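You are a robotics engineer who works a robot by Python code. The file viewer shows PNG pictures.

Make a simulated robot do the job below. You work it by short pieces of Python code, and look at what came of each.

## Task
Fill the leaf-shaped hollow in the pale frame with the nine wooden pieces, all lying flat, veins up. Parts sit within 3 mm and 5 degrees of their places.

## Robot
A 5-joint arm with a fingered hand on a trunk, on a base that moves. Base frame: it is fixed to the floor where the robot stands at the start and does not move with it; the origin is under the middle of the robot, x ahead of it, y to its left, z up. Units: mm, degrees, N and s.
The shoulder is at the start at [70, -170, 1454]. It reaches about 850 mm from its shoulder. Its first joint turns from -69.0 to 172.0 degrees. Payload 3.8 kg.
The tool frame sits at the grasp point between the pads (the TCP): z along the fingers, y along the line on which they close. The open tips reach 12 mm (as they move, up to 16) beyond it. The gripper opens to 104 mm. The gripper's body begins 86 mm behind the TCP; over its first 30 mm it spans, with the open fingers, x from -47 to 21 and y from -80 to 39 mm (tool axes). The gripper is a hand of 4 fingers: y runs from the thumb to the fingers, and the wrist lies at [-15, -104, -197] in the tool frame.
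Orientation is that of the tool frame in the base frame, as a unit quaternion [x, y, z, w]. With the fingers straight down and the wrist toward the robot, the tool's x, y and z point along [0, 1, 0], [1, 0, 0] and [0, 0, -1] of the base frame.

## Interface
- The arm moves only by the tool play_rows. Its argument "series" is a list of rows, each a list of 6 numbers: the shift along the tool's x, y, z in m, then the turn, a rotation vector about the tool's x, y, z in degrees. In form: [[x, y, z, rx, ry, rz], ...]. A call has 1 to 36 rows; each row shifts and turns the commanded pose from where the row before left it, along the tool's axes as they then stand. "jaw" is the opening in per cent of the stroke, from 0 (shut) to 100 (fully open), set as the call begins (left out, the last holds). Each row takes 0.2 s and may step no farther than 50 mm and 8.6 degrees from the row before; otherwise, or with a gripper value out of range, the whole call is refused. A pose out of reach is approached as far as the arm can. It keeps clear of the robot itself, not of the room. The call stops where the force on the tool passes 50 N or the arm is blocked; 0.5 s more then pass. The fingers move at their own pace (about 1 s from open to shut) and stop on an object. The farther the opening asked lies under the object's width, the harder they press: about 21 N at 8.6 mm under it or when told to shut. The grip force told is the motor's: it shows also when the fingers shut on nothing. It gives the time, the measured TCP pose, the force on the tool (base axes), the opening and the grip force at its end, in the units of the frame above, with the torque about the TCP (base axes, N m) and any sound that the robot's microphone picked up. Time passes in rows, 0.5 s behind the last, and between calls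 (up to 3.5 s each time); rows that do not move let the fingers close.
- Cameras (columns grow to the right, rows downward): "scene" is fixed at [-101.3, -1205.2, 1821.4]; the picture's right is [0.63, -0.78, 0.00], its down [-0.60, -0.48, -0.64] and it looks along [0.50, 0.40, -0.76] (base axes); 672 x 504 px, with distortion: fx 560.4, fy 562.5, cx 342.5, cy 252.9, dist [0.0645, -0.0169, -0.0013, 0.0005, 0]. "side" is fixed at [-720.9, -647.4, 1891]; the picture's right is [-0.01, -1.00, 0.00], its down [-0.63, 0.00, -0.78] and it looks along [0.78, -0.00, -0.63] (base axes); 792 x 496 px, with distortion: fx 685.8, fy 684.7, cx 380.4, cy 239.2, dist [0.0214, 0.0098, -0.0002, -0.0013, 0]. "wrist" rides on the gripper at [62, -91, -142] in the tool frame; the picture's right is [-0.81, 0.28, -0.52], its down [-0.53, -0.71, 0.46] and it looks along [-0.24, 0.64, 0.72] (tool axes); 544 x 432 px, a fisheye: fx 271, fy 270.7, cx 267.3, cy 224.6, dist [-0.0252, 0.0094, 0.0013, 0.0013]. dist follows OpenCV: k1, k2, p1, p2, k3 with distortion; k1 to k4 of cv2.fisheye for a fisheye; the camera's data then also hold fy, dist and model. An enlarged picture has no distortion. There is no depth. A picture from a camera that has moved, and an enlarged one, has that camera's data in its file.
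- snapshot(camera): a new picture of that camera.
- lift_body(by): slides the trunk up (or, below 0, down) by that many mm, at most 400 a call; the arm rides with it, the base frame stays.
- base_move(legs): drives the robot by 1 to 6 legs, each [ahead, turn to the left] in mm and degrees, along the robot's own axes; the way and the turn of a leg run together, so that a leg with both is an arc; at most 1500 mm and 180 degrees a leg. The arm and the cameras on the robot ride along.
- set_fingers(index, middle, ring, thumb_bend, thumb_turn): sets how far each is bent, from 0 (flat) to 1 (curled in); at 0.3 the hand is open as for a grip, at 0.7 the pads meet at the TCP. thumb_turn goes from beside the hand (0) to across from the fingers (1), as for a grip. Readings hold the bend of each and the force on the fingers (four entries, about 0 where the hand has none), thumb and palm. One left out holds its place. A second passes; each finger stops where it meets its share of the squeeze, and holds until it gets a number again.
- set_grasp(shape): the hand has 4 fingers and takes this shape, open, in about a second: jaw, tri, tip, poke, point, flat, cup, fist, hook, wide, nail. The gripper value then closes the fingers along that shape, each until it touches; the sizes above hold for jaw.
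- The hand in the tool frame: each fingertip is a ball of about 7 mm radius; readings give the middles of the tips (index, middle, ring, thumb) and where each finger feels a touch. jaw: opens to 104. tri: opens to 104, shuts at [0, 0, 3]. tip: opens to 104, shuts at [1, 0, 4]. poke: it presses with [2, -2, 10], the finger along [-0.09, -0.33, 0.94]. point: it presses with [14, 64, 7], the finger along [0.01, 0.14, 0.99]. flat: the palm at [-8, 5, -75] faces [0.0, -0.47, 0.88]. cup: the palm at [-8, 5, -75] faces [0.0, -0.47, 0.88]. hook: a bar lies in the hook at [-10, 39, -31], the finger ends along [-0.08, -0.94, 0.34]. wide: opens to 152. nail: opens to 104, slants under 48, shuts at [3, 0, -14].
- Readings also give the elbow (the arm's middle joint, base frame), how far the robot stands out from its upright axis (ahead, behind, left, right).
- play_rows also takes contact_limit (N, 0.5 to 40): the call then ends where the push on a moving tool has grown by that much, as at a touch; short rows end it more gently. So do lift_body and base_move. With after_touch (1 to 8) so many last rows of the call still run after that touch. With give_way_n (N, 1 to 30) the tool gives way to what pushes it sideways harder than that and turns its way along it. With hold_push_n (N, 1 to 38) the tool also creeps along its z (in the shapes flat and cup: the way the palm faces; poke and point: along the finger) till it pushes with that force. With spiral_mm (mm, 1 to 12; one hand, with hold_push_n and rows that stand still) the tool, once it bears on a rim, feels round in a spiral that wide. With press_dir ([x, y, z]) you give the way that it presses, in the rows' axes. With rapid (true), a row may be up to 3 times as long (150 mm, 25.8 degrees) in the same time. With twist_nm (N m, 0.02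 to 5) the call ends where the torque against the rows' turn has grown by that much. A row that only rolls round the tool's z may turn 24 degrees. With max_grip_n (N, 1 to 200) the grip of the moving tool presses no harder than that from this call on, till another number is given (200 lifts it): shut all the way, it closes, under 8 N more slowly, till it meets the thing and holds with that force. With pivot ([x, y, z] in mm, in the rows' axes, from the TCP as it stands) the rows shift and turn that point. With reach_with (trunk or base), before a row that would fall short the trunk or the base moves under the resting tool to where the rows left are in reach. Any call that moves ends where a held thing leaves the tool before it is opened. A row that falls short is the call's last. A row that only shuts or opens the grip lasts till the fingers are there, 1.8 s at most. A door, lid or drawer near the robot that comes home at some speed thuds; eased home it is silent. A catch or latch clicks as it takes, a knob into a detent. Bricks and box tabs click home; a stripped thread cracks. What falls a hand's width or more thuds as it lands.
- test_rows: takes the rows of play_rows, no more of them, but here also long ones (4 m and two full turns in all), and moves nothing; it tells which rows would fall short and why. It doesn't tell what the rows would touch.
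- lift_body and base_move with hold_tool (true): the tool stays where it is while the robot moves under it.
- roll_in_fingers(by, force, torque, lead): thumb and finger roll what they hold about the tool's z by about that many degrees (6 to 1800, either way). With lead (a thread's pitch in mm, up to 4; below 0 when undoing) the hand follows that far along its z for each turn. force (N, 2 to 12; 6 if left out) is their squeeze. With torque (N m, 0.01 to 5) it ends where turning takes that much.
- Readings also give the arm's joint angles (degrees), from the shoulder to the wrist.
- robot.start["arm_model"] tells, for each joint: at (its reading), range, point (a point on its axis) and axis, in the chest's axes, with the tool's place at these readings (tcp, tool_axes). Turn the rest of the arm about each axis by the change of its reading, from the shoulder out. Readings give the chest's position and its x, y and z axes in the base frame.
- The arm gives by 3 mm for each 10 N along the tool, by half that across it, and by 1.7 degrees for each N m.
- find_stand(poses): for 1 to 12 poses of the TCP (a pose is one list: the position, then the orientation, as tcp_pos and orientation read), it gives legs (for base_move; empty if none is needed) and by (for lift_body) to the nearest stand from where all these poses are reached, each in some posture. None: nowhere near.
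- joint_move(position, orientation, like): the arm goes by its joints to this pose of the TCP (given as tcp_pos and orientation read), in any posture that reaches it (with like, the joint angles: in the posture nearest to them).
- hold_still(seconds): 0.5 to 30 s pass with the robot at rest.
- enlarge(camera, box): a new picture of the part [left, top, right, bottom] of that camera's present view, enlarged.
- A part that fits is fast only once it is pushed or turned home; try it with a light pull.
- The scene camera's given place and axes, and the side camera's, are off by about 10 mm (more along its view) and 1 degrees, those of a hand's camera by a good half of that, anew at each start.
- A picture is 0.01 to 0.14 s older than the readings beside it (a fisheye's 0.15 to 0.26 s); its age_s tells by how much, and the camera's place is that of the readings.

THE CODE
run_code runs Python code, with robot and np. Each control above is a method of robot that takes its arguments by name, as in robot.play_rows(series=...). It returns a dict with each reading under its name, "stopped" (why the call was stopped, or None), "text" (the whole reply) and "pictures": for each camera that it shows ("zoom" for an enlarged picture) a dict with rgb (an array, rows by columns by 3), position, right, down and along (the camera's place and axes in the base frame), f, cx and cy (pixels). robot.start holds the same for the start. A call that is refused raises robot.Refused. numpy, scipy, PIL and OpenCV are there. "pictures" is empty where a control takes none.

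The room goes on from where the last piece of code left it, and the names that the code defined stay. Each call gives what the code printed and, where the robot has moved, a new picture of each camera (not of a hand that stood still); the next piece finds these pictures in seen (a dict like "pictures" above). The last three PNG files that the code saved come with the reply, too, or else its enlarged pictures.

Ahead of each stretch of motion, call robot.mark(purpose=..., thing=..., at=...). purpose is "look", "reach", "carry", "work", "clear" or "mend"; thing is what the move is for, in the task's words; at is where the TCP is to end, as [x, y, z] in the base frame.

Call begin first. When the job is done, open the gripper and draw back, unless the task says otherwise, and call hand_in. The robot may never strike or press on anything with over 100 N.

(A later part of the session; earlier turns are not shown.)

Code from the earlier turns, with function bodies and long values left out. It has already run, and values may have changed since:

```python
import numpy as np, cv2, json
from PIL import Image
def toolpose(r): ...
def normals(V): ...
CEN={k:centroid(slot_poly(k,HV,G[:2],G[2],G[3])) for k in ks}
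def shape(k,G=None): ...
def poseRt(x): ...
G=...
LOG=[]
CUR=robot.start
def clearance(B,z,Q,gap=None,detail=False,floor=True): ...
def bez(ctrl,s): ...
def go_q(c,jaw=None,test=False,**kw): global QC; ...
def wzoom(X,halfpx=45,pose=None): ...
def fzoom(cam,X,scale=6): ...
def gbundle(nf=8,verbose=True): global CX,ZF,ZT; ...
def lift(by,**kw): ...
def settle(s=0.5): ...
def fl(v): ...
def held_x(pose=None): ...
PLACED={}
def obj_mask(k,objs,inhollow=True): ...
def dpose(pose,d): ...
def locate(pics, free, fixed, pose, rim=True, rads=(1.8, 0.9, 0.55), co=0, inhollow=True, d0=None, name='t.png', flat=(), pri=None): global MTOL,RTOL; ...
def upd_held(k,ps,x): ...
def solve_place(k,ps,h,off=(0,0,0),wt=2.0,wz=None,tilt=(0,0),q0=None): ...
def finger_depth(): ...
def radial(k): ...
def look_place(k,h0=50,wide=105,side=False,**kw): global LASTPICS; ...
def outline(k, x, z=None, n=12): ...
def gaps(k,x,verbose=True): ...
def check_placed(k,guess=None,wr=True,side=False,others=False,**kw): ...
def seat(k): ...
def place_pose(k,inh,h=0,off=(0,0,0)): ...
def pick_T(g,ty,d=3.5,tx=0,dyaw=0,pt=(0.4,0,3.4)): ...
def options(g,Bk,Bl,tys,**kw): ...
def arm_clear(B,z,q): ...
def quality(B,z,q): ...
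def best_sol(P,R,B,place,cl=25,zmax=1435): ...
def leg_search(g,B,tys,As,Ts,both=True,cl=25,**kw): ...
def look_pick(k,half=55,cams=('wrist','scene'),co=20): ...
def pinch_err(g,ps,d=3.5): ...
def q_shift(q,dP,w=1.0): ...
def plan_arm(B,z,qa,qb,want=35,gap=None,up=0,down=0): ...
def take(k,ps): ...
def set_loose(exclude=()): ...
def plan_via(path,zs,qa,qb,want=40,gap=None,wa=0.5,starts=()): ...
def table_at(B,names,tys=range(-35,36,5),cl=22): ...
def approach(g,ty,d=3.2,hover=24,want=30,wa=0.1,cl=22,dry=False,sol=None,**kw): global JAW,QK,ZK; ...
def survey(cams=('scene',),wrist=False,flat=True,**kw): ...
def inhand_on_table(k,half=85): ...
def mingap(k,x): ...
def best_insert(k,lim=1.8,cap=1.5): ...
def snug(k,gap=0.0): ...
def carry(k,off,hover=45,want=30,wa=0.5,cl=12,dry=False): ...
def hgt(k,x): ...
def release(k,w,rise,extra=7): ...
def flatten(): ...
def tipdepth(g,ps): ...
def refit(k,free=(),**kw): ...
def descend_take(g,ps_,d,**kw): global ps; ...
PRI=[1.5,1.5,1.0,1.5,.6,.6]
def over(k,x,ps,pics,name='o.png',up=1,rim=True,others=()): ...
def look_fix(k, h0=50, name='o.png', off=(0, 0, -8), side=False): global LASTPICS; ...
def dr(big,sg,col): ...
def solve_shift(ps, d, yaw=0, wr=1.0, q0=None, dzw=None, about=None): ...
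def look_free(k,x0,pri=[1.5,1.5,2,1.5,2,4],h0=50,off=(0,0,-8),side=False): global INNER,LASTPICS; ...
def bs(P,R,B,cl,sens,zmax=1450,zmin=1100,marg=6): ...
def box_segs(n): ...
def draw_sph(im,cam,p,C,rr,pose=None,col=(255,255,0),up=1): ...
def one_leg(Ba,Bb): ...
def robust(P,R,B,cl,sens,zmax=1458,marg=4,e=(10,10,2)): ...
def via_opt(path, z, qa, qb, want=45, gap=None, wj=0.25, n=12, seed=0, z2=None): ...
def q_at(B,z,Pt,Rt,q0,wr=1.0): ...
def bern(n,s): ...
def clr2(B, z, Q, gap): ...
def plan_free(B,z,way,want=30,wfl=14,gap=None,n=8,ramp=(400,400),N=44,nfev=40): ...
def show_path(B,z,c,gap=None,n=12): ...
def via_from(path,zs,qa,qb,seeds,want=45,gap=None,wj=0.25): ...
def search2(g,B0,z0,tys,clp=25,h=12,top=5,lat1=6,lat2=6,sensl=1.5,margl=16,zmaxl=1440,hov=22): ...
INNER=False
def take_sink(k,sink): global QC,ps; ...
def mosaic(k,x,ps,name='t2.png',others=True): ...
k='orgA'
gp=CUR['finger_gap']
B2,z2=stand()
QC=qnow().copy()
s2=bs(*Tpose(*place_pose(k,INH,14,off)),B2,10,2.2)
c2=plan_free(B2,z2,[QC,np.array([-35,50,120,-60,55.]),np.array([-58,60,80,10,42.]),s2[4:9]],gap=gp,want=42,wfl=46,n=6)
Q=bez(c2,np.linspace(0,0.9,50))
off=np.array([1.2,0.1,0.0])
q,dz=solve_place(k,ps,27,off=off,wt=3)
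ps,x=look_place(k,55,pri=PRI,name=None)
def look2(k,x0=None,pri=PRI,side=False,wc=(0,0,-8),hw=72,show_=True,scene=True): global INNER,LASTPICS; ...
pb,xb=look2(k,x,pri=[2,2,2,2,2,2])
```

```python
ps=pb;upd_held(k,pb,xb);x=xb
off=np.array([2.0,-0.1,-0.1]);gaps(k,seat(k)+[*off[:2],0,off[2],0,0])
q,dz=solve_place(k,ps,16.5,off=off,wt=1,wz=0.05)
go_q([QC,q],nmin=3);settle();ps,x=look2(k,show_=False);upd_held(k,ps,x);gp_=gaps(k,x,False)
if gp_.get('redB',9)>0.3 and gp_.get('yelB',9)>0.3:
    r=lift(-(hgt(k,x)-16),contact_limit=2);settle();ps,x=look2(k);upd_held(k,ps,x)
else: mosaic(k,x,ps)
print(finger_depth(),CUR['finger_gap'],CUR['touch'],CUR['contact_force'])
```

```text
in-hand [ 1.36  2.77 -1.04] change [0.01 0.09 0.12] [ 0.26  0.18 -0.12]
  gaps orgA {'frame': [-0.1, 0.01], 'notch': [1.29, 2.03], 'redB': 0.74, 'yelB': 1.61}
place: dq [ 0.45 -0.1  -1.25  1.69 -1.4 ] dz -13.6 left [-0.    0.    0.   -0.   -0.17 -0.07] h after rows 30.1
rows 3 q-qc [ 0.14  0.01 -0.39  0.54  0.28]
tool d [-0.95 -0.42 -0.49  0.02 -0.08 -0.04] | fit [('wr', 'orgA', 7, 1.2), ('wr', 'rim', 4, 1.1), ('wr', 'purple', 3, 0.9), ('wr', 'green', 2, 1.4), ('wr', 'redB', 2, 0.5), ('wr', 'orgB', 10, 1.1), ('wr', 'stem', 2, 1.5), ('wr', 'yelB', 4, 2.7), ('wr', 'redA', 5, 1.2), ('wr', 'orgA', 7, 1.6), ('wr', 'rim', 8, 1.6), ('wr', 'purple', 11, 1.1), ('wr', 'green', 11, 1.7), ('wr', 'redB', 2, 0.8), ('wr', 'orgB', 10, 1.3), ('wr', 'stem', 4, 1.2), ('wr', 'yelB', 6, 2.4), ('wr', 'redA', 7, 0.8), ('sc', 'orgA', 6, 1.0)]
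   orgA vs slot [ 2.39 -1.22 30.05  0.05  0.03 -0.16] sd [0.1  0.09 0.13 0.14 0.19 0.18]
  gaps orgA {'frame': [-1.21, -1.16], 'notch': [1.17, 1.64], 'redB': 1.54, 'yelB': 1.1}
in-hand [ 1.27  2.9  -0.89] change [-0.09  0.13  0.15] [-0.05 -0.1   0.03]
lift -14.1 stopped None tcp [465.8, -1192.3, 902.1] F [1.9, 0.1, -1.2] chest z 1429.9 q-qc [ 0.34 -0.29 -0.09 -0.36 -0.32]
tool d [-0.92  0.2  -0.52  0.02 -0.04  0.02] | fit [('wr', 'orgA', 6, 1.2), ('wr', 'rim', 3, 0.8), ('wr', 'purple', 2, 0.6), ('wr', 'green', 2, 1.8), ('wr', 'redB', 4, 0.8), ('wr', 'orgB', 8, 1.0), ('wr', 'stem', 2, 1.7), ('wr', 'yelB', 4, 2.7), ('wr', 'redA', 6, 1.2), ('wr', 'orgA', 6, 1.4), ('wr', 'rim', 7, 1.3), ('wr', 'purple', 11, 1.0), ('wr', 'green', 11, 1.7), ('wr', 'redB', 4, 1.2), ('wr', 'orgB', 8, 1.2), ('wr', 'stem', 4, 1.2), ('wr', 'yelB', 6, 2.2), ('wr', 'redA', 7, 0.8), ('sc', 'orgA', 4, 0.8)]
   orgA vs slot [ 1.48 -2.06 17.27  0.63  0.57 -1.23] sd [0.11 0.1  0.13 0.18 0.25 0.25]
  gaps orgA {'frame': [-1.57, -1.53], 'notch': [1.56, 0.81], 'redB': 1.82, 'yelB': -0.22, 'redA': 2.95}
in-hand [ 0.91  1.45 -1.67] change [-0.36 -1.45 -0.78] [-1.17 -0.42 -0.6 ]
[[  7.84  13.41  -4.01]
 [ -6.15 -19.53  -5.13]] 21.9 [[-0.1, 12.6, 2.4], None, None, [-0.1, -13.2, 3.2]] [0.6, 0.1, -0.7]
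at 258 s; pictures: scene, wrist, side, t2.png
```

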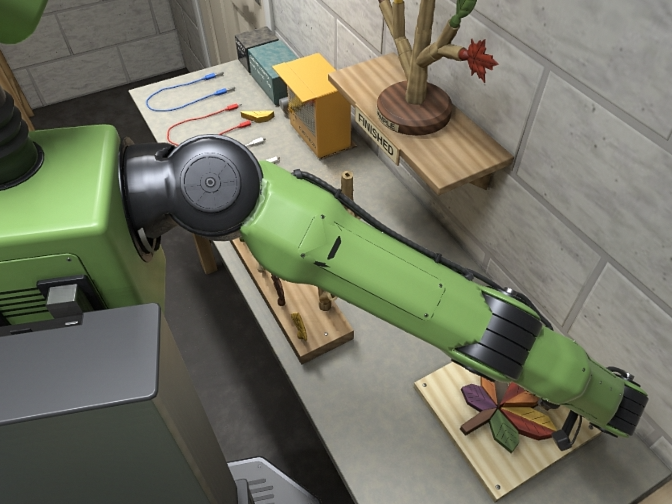

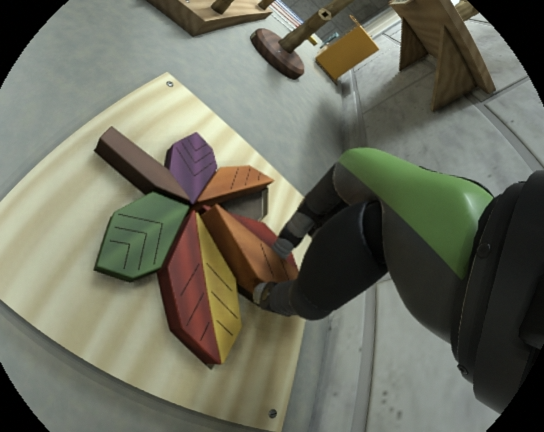

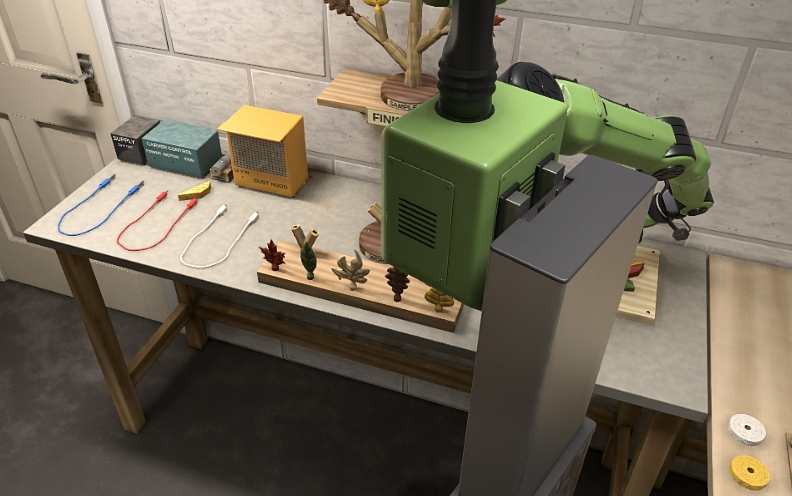

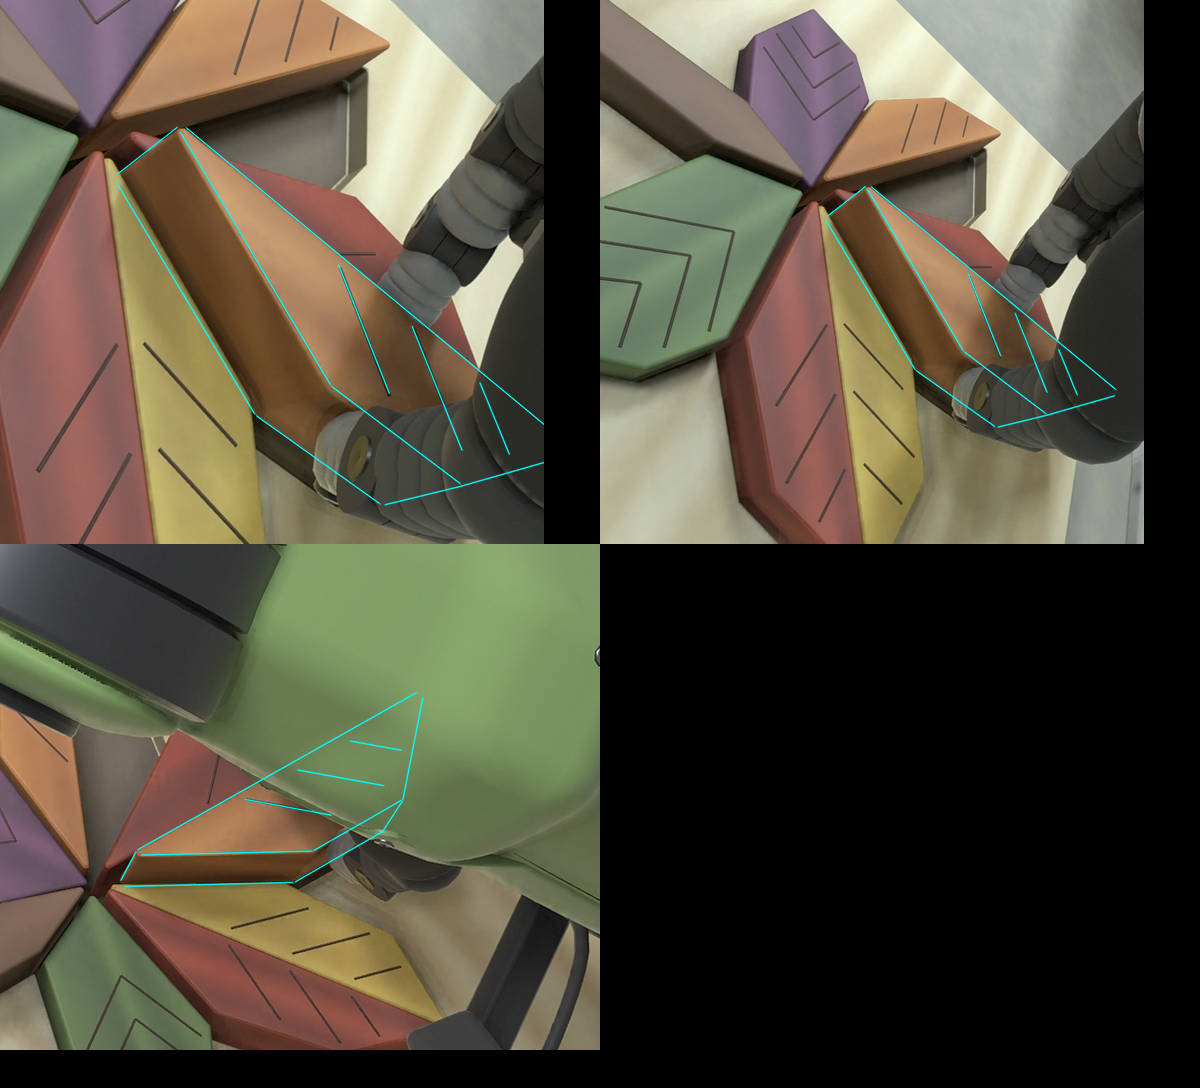

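```python
gaps(k,seat(k)+[0.3,1.2,0,-0.1,0,0])
q1=solve_shift(ps,np.array([-1.5,2.9,-2.0]),yaw=-0.6,about=x[:3])
r=go_q([QC,q1],nmin=4,contact_limit=2.5);settle();ps,x=look2(k);upd_held(k,ps,x);print(finger_depth(),CUR['finger_gap'],CUR['touch'],CUR['contact_force'])
```

```text
gaps orgA {'frame': [1.64, 1.75], 'notch': [3.29, 1.9], 'redB': 0.2, 'yelB': 1.15, 'redA': 2.72}
shift dq [ 0.05 -0.19  0.47 -0.32  0.69] dz 0.0 err [ 0. -0. -0.] tilt [0.5  0.45]
rows 4 q-qc [ 0.2  -0.1  -0.26  0.06 -0.01]
tool d [-0.18 -1.09 -1.02  0.12 -0.17 -0.02] | fit [('wr', 'orgA', 7, 1.2), ('wr', 'rim', 3, 1.0), ('wr', 'purple', 2, 0.6), ('wr', 'green', 2, 1.6), ('wr', 'redB', 4, 1.3), ('wr', 'orgB', 8, 0.8), ('wr', 'stem', 2, 2.0), ('wr', 'yelB', 4, 2.7), ('wr', 'redA', 6, 1.2), ('wr', 'orgA', 6, 1.6), ('wr', 'rim', 7, 1.2), ('wr', 'purple', 11, 0.9), ('wr', 'green', 11, 1.7), ('wr', 'redB', 4, 1.9), ('wr', 'orgB', 8, 1.2), ('wr', 'stem', 4, 1.2), ('wr', 'yelB', 6, 2.2), ('wr', 'redA', 7, 0.8), ('sc', 'orgA', 5, 1.4)]
   orgA vs slot [-0.14  0.28 14.43 -0.29  0.18 -2.14] sd [0.11 0.1  0.13 0.16 0.24 0.23]
  gaps orgA {'frame': [0.56, 0.79], 'notch': [2.67, 1.41], 'redB': 0.61, 'yelB': 1.13, 'redA': 2.98}
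in-hand [ 0.87  1.18 -1.8 ] change [-0.04 -0.27 -0.13] [ 0.52 -1.91  0.2 ]
[[  7.73  13.79  -4.08]
 [ -6.1  -19.2   -5.48]] 22.0 [[0.3, 11.4, 2.4], None, None, [-0.3, -14.0, 2.9]] [-1.4, -2.0, 0.3]
at 261 s; pictures: scene, wrist, side, t2.png
```

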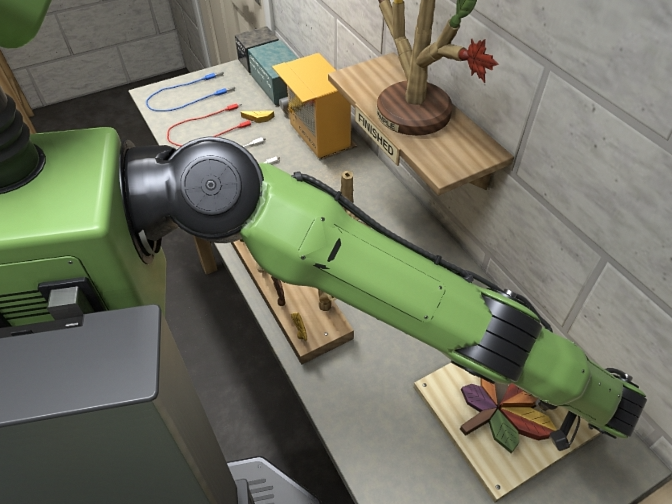

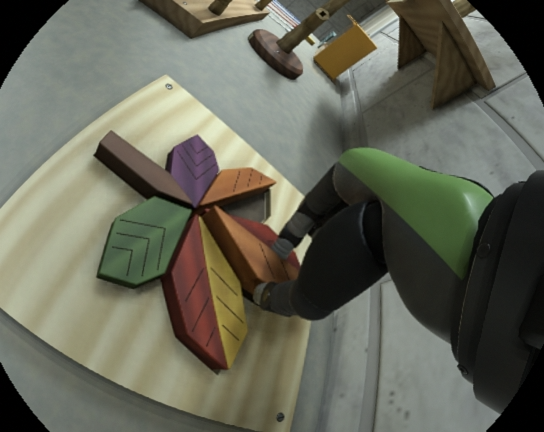

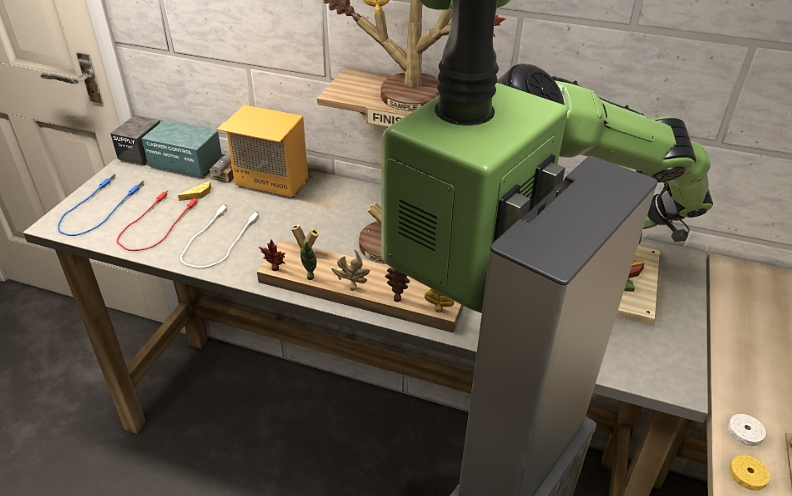

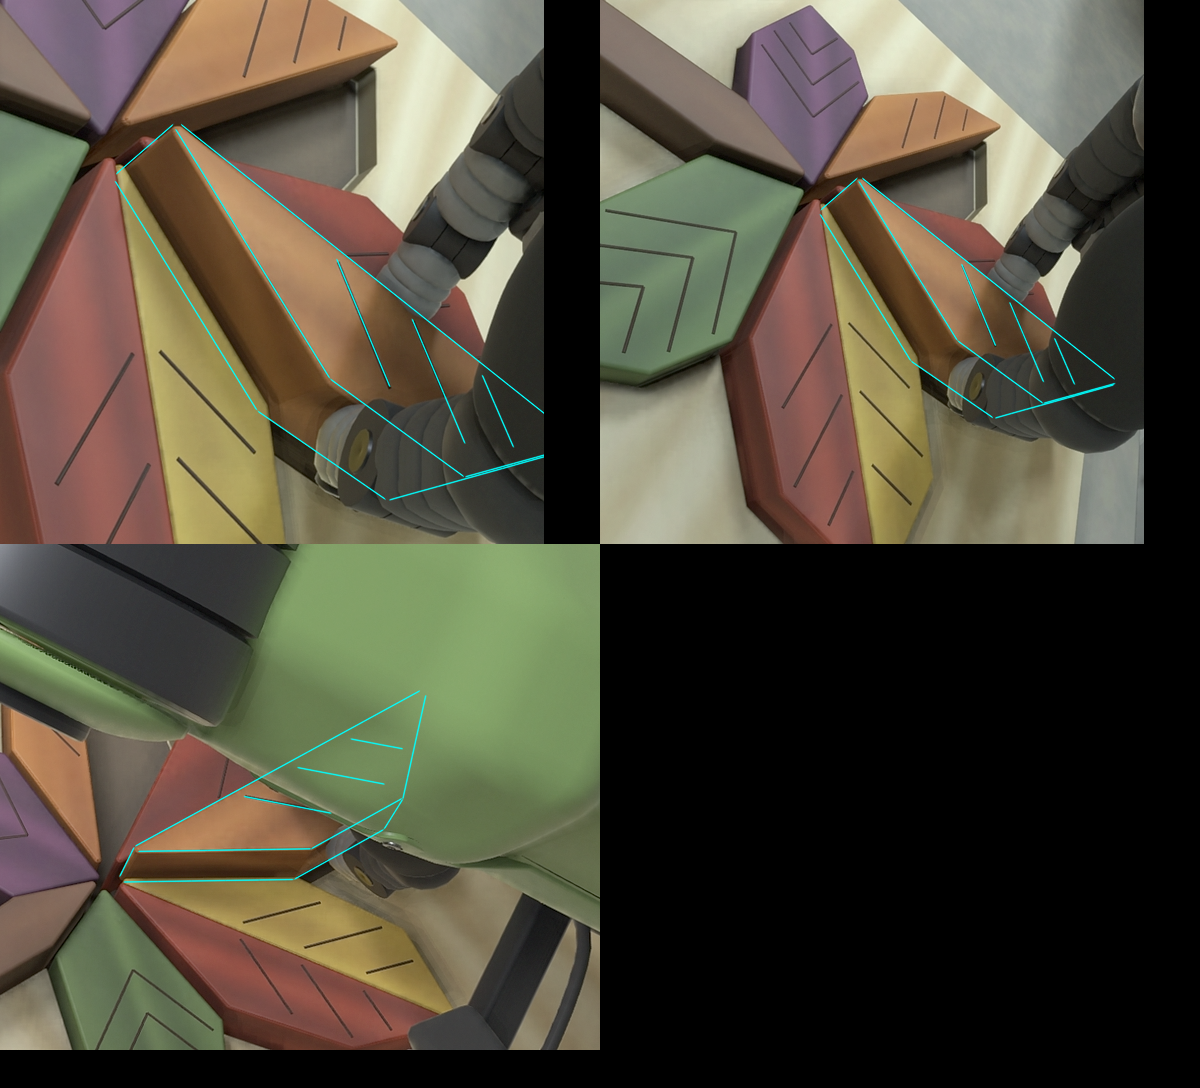

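```python
q1=solve_shift(ps,np.array([-1.35,0.1,-0.2]),yaw=0.1,about=x[:3])
r=go_q([QC,q1],nmin=3);settle();ps,x=look2(k,show_=False);upd_held(k,ps,x);print(finger_depth(),CUR['finger_gap'],CUR['touch'],CUR['contact_force'])
pa,xa=look2(k,x,scene=False,show_=False)
p3,ob=locate(LASTPICS,{a:PLACED[a] for a in('redB',)},{**{a:b for a,b in PLACED.items() if a!='redB'},k:xa},toolpose(CUR),flat=('redB',),name=None);mosaic(k,x,ps)
```

```text
shift dq [-0.09 -0.07  0.06  0.12 -0.08] dz 0.0 err [ 0. -0. -0.] tilt [0.08 0.07]
rows 3 q-qc [ 0.19 -0.03 -0.12 -0.06  0.07]
tool d [-1.05  0.58 -0.31  0.09  0.01 -0.06] | fit [('wr', 'orgA', 6, 1.1), ('wr', 'rim', 3, 0.5), ('wr', 'purple', 2, 0.7), ('wr', 'green', 2, 1.8), ('wr', 'redB', 4, 2.0), ('wr', 'orgB', 8, 0.9), ('wr', 'stem', 2, 1.9), ('wr', 'yelB', 4, 2.7), ('wr', 'redA', 6, 1.2), ('wr', 'orgA', 6, 1.6), ('wr', 'rim', 7, 1.1), ('wr', 'purple', 11, 1.0), ('wr', 'green', 12, 1.6), ('wr', 'redB', 4, 2.4), ('wr', 'orgB', 8, 1.2), ('wr', 'stem', 4, 1.3), ('wr', 'yelB', 6, 2.3), ('wr', 'redA', 7, 0.8), ('sc', 'orgA', 5, 1.3)]
   orgA vs slot [-0.66  0.48 14.01 -0.52 -0.08 -2.66] sd [0.11 0.1  0.13 0.16 0.24 0.23]
  gaps orgA {'frame': [0.58, 0.95], 'notch': [3.03, 1.35], 'redB': 0.41, 'yelB': 1.18, 'redA': 2.9}
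in-hand [ 0.67  1.08 -1.74] change [-0.19 -0.11  0.06] [ 0.11 -0.66  0.26]
[[  7.47  14.02  -4.04]
 [ -6.21 -19.04  -5.48]] 22.0 [[0.8, 11.7, 3.2], None, None, [0.0, -14.2, 2.7]] [-0.8, -2.3, 0.2]
tool d [-1.08  0.56 -0.27  0.07  0.02 -0.07] | fit [('wr', 'orgA', 6, 0.9), ('wr', 'rim', 3, 1.0), ('wr', 'purple', 3, 0.6), ('wr', 'green', 2, 1.9), ('wr', 'redB', 4, 2.1), ('wr', 'orgB', 8, 0.8), ('wr', 'stem', 2, 1.7), ('wr', 'yelB', 4, 2.7), ('wr', 'redA', 6, 1.2), ('wr', 'orgA', 6, 1.3), ('wr', 'rim', 6, 1.0), ('wr', 'purple', 11, 1.0), ('wr', 'green', 11, 1.6), ('wr', 'redB', 5, 2.1), ('wr', 'orgB', 8, 1.2), ('wr', 'stem', 4, 1.3), ('wr', 'yelB', 6, 2.4), ('wr', 'redA', 7, 0.8)]
   orgA vs slot [-1.35  0.01 14.75 -0.66  0.04 -2.99] sd [0.18 0.19 0.23 0.37 0.39 0.35]
  gaps orgA {'frame': [0.22, 0.36], 'notch': [3.63, 0.76], 'redB': 0.86, 'yelB': 0.59, 'redA': 2.37}
tool d [-1.04  0.64 -0.34  0.08  0.   -0.05] | fit [('wr', 'redB', 4, 0.7), ('wr', 'rim', 3, 0.8), ('wr', 'purple', 3, 0.6), ('wr', 'green', 2, 2.0), ('wr', 'orgB', 6, 0.7), ('wr', 'stem', 1, 2.2), ('wr', 'yelB', 4, 2.4), ('wr', 'redA', 4, 1.2), ('wr', 'orgA', 5, 0.9), ('wr', 'redB', 4, 0.7), ('wr', 'rim', 6, 1.2), ('wr', 'purple', 11, 0.9), ('wr', 'green', 10, 1.6), ('wr', 'orgB', 7, 1.3), ('wr', 'stem', 2, 1.6), ('wr', 'yelB', 6, 2.2), ('wr', 'redA', 4, 0.5), ('wr', 'orgA', 5, 1.3)]
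   redB vs slot [-0.28  0.74  0.   -0.31 -0.   -0.  ] sd [0.12 0.06 0.05 0.13 0.03 0.03]
at 262 s; pictures: scene, wrist, side, t2.png
```

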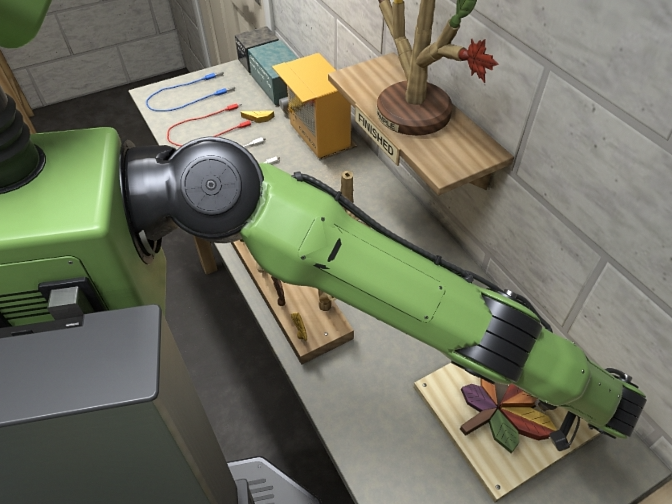

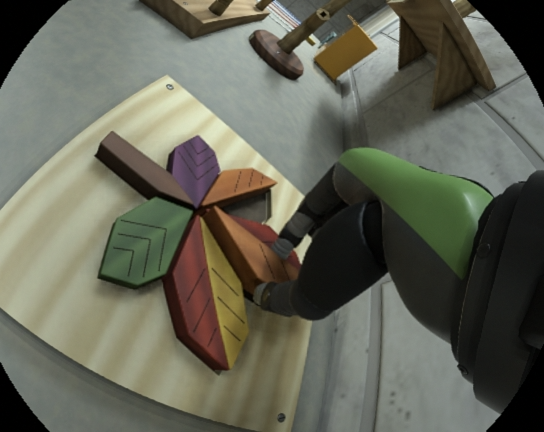

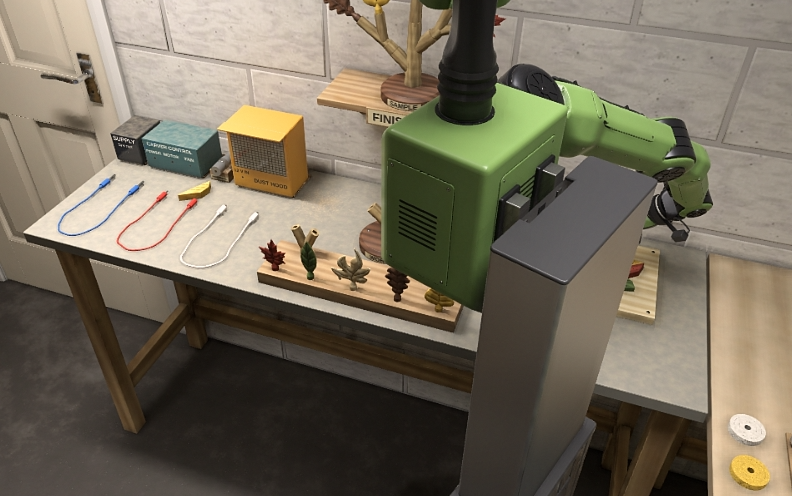

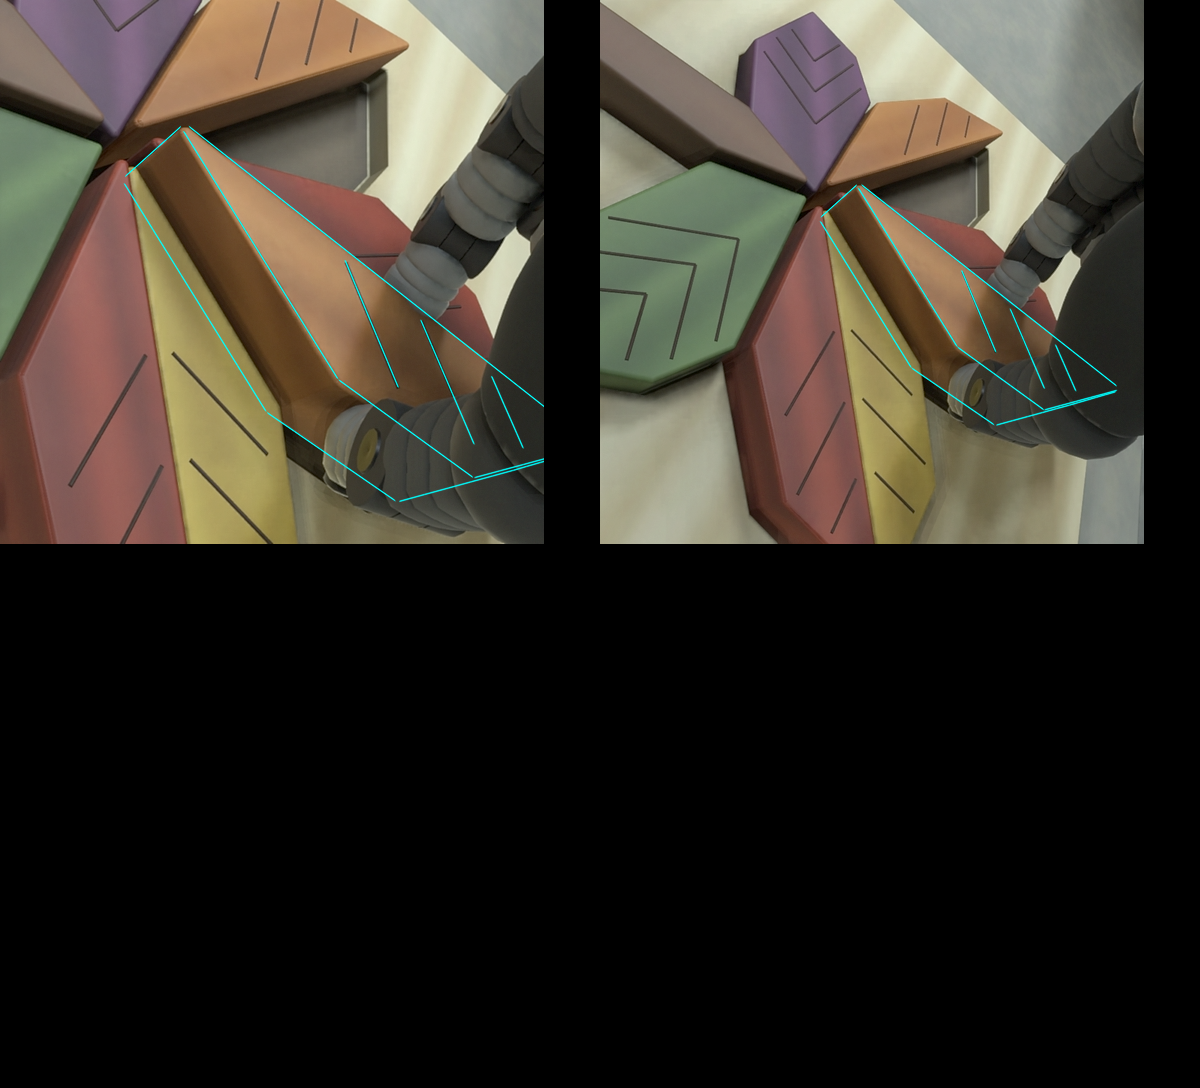

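```python
r=settle(1.5);print(r['contact_force'],r['torque'],r['finger forces'],r['touch'],r['fingertips'])
print([(e[0],e[1].get('contact_force'),e[1].get('torque'),e[1].get('finger forces')) for e in LOG[-14:] if e[0]=='hold'])
t=np.array(CUR['fingertips'])[[0,3]];W=ps[0]+t@ps[1].T;print('index centre over redB top',W[0,2]-seat('redB')[2],'thumb over yelB top',W[1,2]-seat('yelB')[2])
pz=wzoom(W[0]-[0,0,5],28);pz2=wzoom(np.r_[G[:2],ZF+20],28);Image.fromarray(np.hstack([np.uint8(255*(p_['rgb']/255.)**0.6) for p_ in(pz,pz2)])).save('z.png')
```

```text
[-0.5, -3.6, 0.4] [-0.03, 0.01, 0.0] [6.4, 0.1, 0.0, 0.0, 8.7, 0.1] [[-0.3, 12.1, 2.9], None, None, [0.1, -13.3, 2.6]] [[-0.5, 16.7, 3.1], [-8.5, -3.1, -57.3], [-25.1, -3.8, -64.7], [0.1, -19.1, 3.1]]
[('hold', [-0.5, -0.9, -0.1], [-0.02, -0.05, 0.01], [7.0, 0.0, 0.0, 0.0, 7.0, 0.0]), ('hold', [-0.5, 0.3, -0.1], [-0.01, -0.01, -0.01], [7.1, 0.0, 0.1, 0.1, 7.0, 0.1]), ('hold', [0.7, 0.8, 0.2], [0.0, 0.01, -0.03], [7.1, 0.0, 0.0, 0.1, 7.0, 0.1]), ('hold', [0.6, 0.1, -0.7], [-0.02, -0.01, 0.03], [7.5, 0.0, 0.0, 0.0, 7.5, 0.1]), ('hold', [-1.4, -2.0, 0.3], [-0.05, 0.05, 0.0], [6.5, 0.1, 0.1, 0.1, 8.5, 0.0]), ('hold', [-0.8, -2.3, 0.2], [-0.06, 0.0, -0.06], [6.3, 0.0, 0.0, 0.0, 8.9, 0.1]), ('hold', [-0.5, -3.6, 0.4], [-0.03, 0.01, 0.0], [6.4, 0.1, 0.0, 0.0, 8.7, 0.1])]
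index centre over redB top 9.480921849296351 thumb over yelB top 10.806090321857596
at 263 s; pictures: scene, wrist, side, z.png
```

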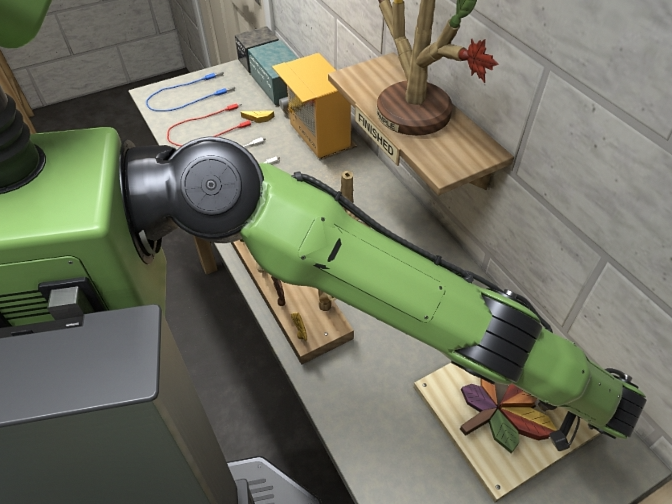

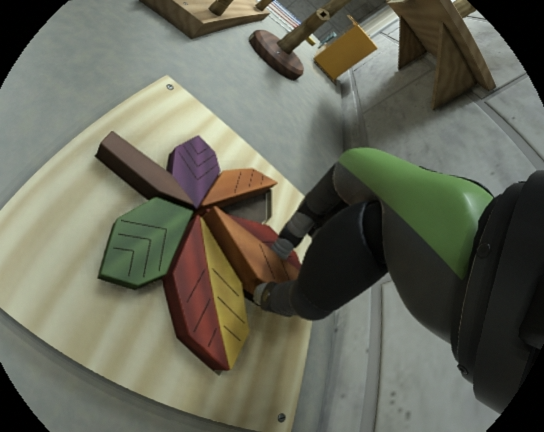

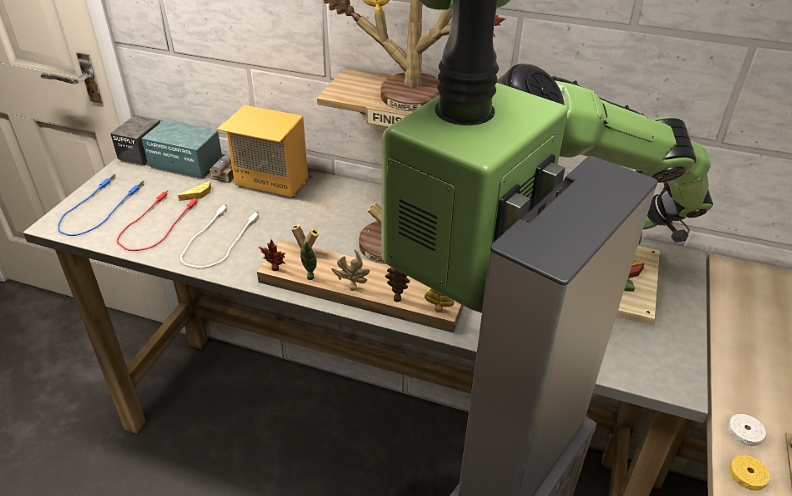

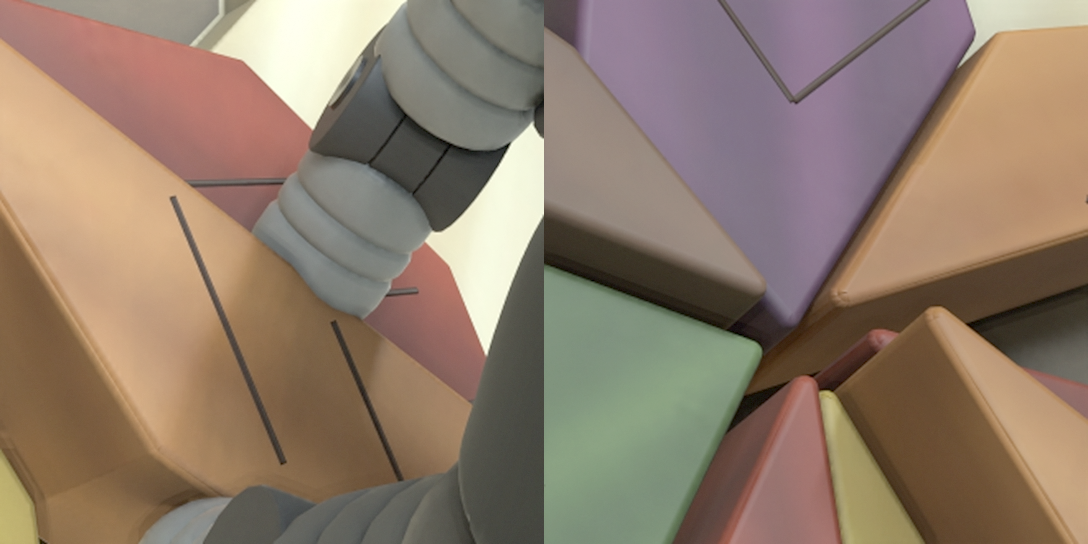

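```python
N0=normals(shape(k))[0];q1=solve_shift(ps,np.r_[-N0*0.7+np.array([-0.92,0.38])*0.3,0.0],yaw=0.1,about=x[:3])
r=go_q([QC,q1],nmin=2);settle();print(CUR['contact_force'],CUR['finger forces']);PLACED['redB']=ob['redB'];ps,x=look2(k);upd_held(k,ps,x)
```

```text
shift dq [-0.03 -0.04 -0.06  0.08 -0.16] dz -0.0 err [-0.  0.  0.] tilt [-0.06 -0.05]
rows 2 q-qc [ 0.22 -0.09 -0.06 -0.14  0.24]
[-0.6, -2.5, 0.7] [6.3, 0.0, 0.0, 0.1, 8.8, 0.0]
tool d [-1.01  0.61 -0.36 -0.   -0.06 -0.07] | fit [('wr', 'orgA', 6, 1.2), ('wr', 'rim', 3, 0.4), ('wr', 'purple', 2, 0.6), ('wr', 'green', 2, 1.9), ('wr', 'redB', 4, 0.6), ('wr', 'orgB', 8, 1.0), ('wr', 'stem', 2, 1.8), ('wr', 'yelB', 4, 2.5), ('wr', 'redA', 6, 1.2), ('wr', 'orgA', 5, 1.6), ('wr', 'rim', 6, 1.3), ('wr', 'purple', 11, 0.9), ('wr', 'green', 12, 1.7), ('wr', 'redB', 5, 0.8), ('wr', 'orgB', 8, 1.4), ('wr', 'stem', 4, 1.2), ('wr', 'yelB', 6, 2.1), ('wr', 'redA', 7, 0.8), ('sc', 'orgA', 5, 1.1)]
   orgA vs slot [-0.82  0.61 13.87 -0.51 -0.09 -2.84] sd [0.11 0.1  0.13 0.16 0.24 0.23]
  gaps orgA {'frame': [0.73, 1.09], 'notch': [3.14, 1.42], 'redB': 0.73, 'yelB': 1.19, 'redA': 2.86}
in-hand [ 0.67  1.08 -1.75] change [-0.    0.   -0.01] [-0.02 -0.2  -0.01]
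at 264 s; pictures: scene, wrist, side, t2.png
```

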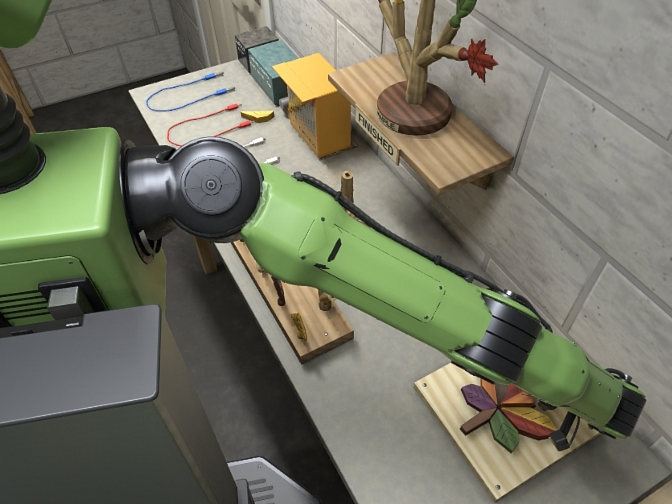

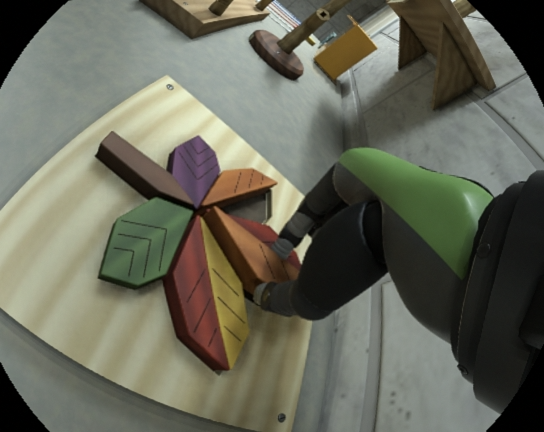

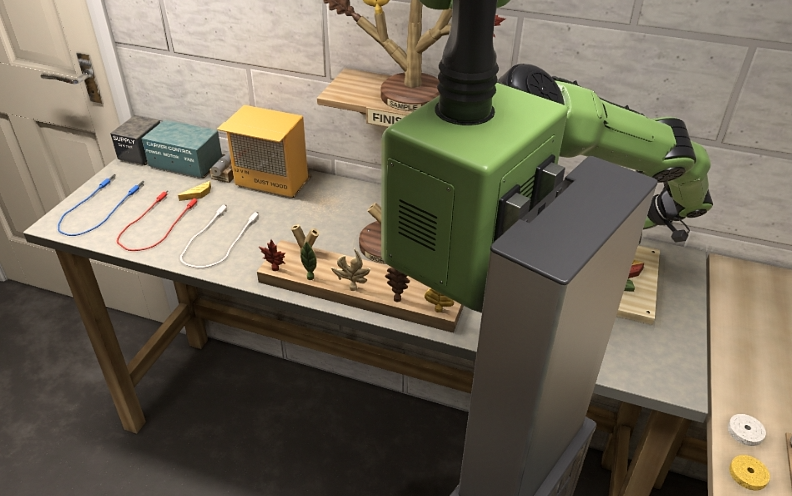

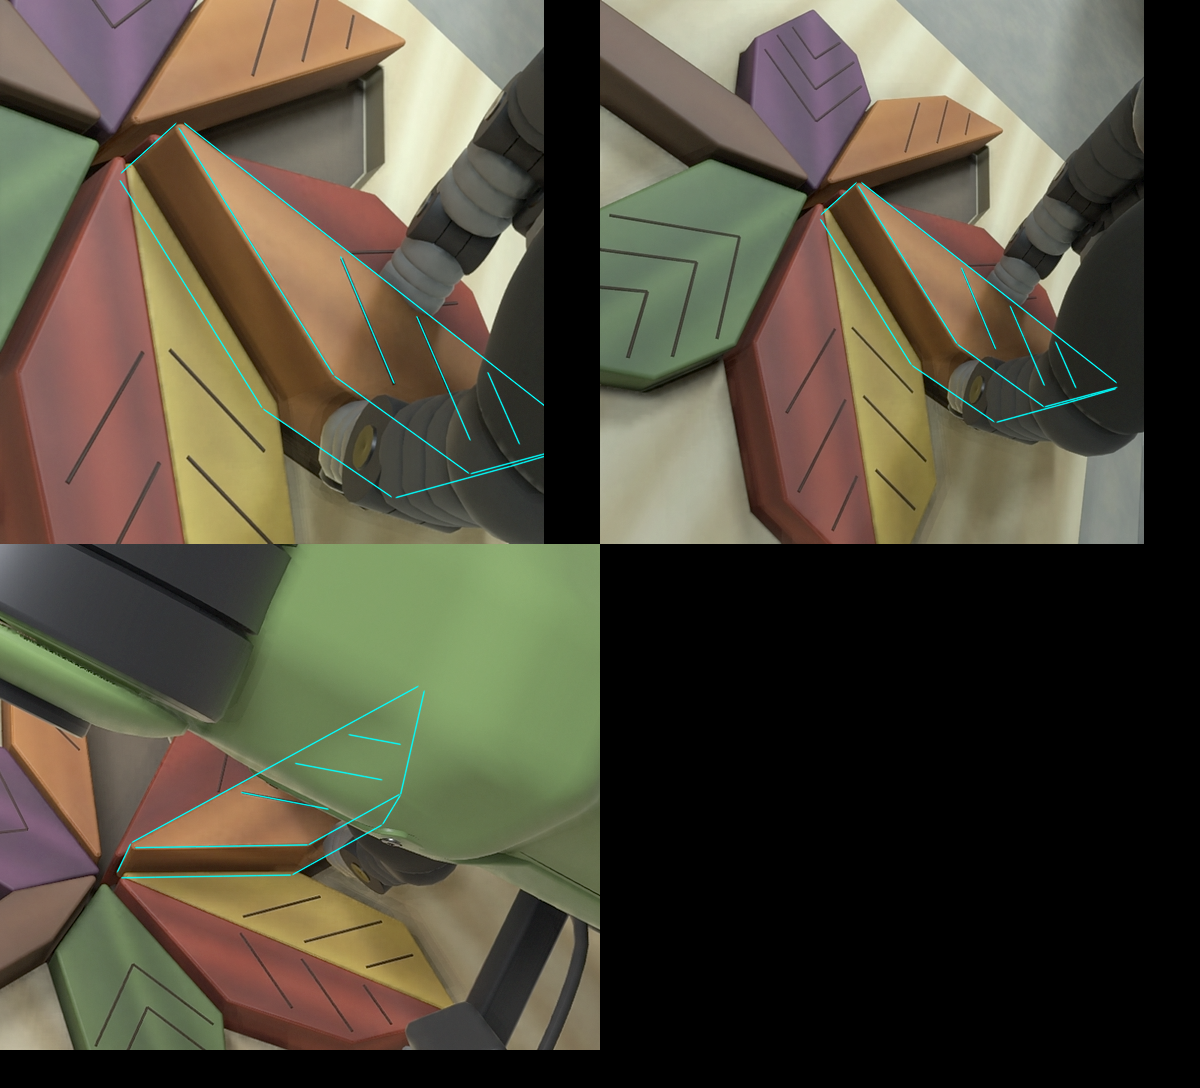

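```python
q1=solve_shift(ps,np.r_[-N0*0.8+np.array([-0.92,0.38])*0.3,0.0],yaw=0.15,about=x[:3])
r=go_q([QC,q1],nmin=2);settle();print(CUR['contact_force'],CUR['finger forces']);ps,x=look2(k,show_=False);upd_held(k,ps,x)
```

```text
shift dq [-0.04 -0.04 -0.06  0.08 -0.23] dz -0.0 err [-0.  0.  0.] tilt [-0.09 -0.08]
rows 2 q-qc [ 0.07  0.05  0.1  -0.11  0.16]
[-0.3, -1.2, -0.2] [6.8, 0.0, 0.0, 0.0, 8.2, 0.0]
tool d [-0.25 -0.15 -0.32  0.14  0.12 -0.01] | fit [('wr', 'orgA', 6, 1.0), ('wr', 'rim', 3, 0.8), ('wr', 'purple', 2, 0.7), ('wr', 'green', 2, 1.8), ('wr', 'redB', 5, 3.4), ('wr', 'orgB', 7, 0.9), ('wr', 'stem', 2, 1.7), ('wr', 'yelB', 4, 3.0), ('wr', 'redA', 6, 1.2), ('wr', 'orgA', 6, 1.4), ('wr', 'rim', 7, 1.2), ('wr', 'purple', 11, 1.0), ('wr', 'green', 12, 1.5), ('wr', 'redB', 4, 3.3), ('wr', 'orgB', 7, 1.1), ('wr', 'stem', 4, 1.2), ('wr', 'yelB', 6, 2.7), ('wr', 'redA', 7, 0.9), ('sc', 'orgA', 5, 1.1)]
   orgA vs slot [-1.17  0.93 14.26 -0.42  0.03 -2.89] sd [0.11 0.1  0.13 0.16 0.24 0.22]
  gaps orgA {'frame': [1.25, 1.35], 'notch': [3.53, 1.61], 'redB': 0.6, 'yelB': 1.1, 'redA': 2.67}
in-hand [ 0.68  1.29 -1.58] change [0.02 0.21 0.17] [-0.14 -0.12  0.33]
at 265 s; pictures: scene, wrist, side, 563_zoom.png, 564_zoom.png, 565_zoom.png
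```

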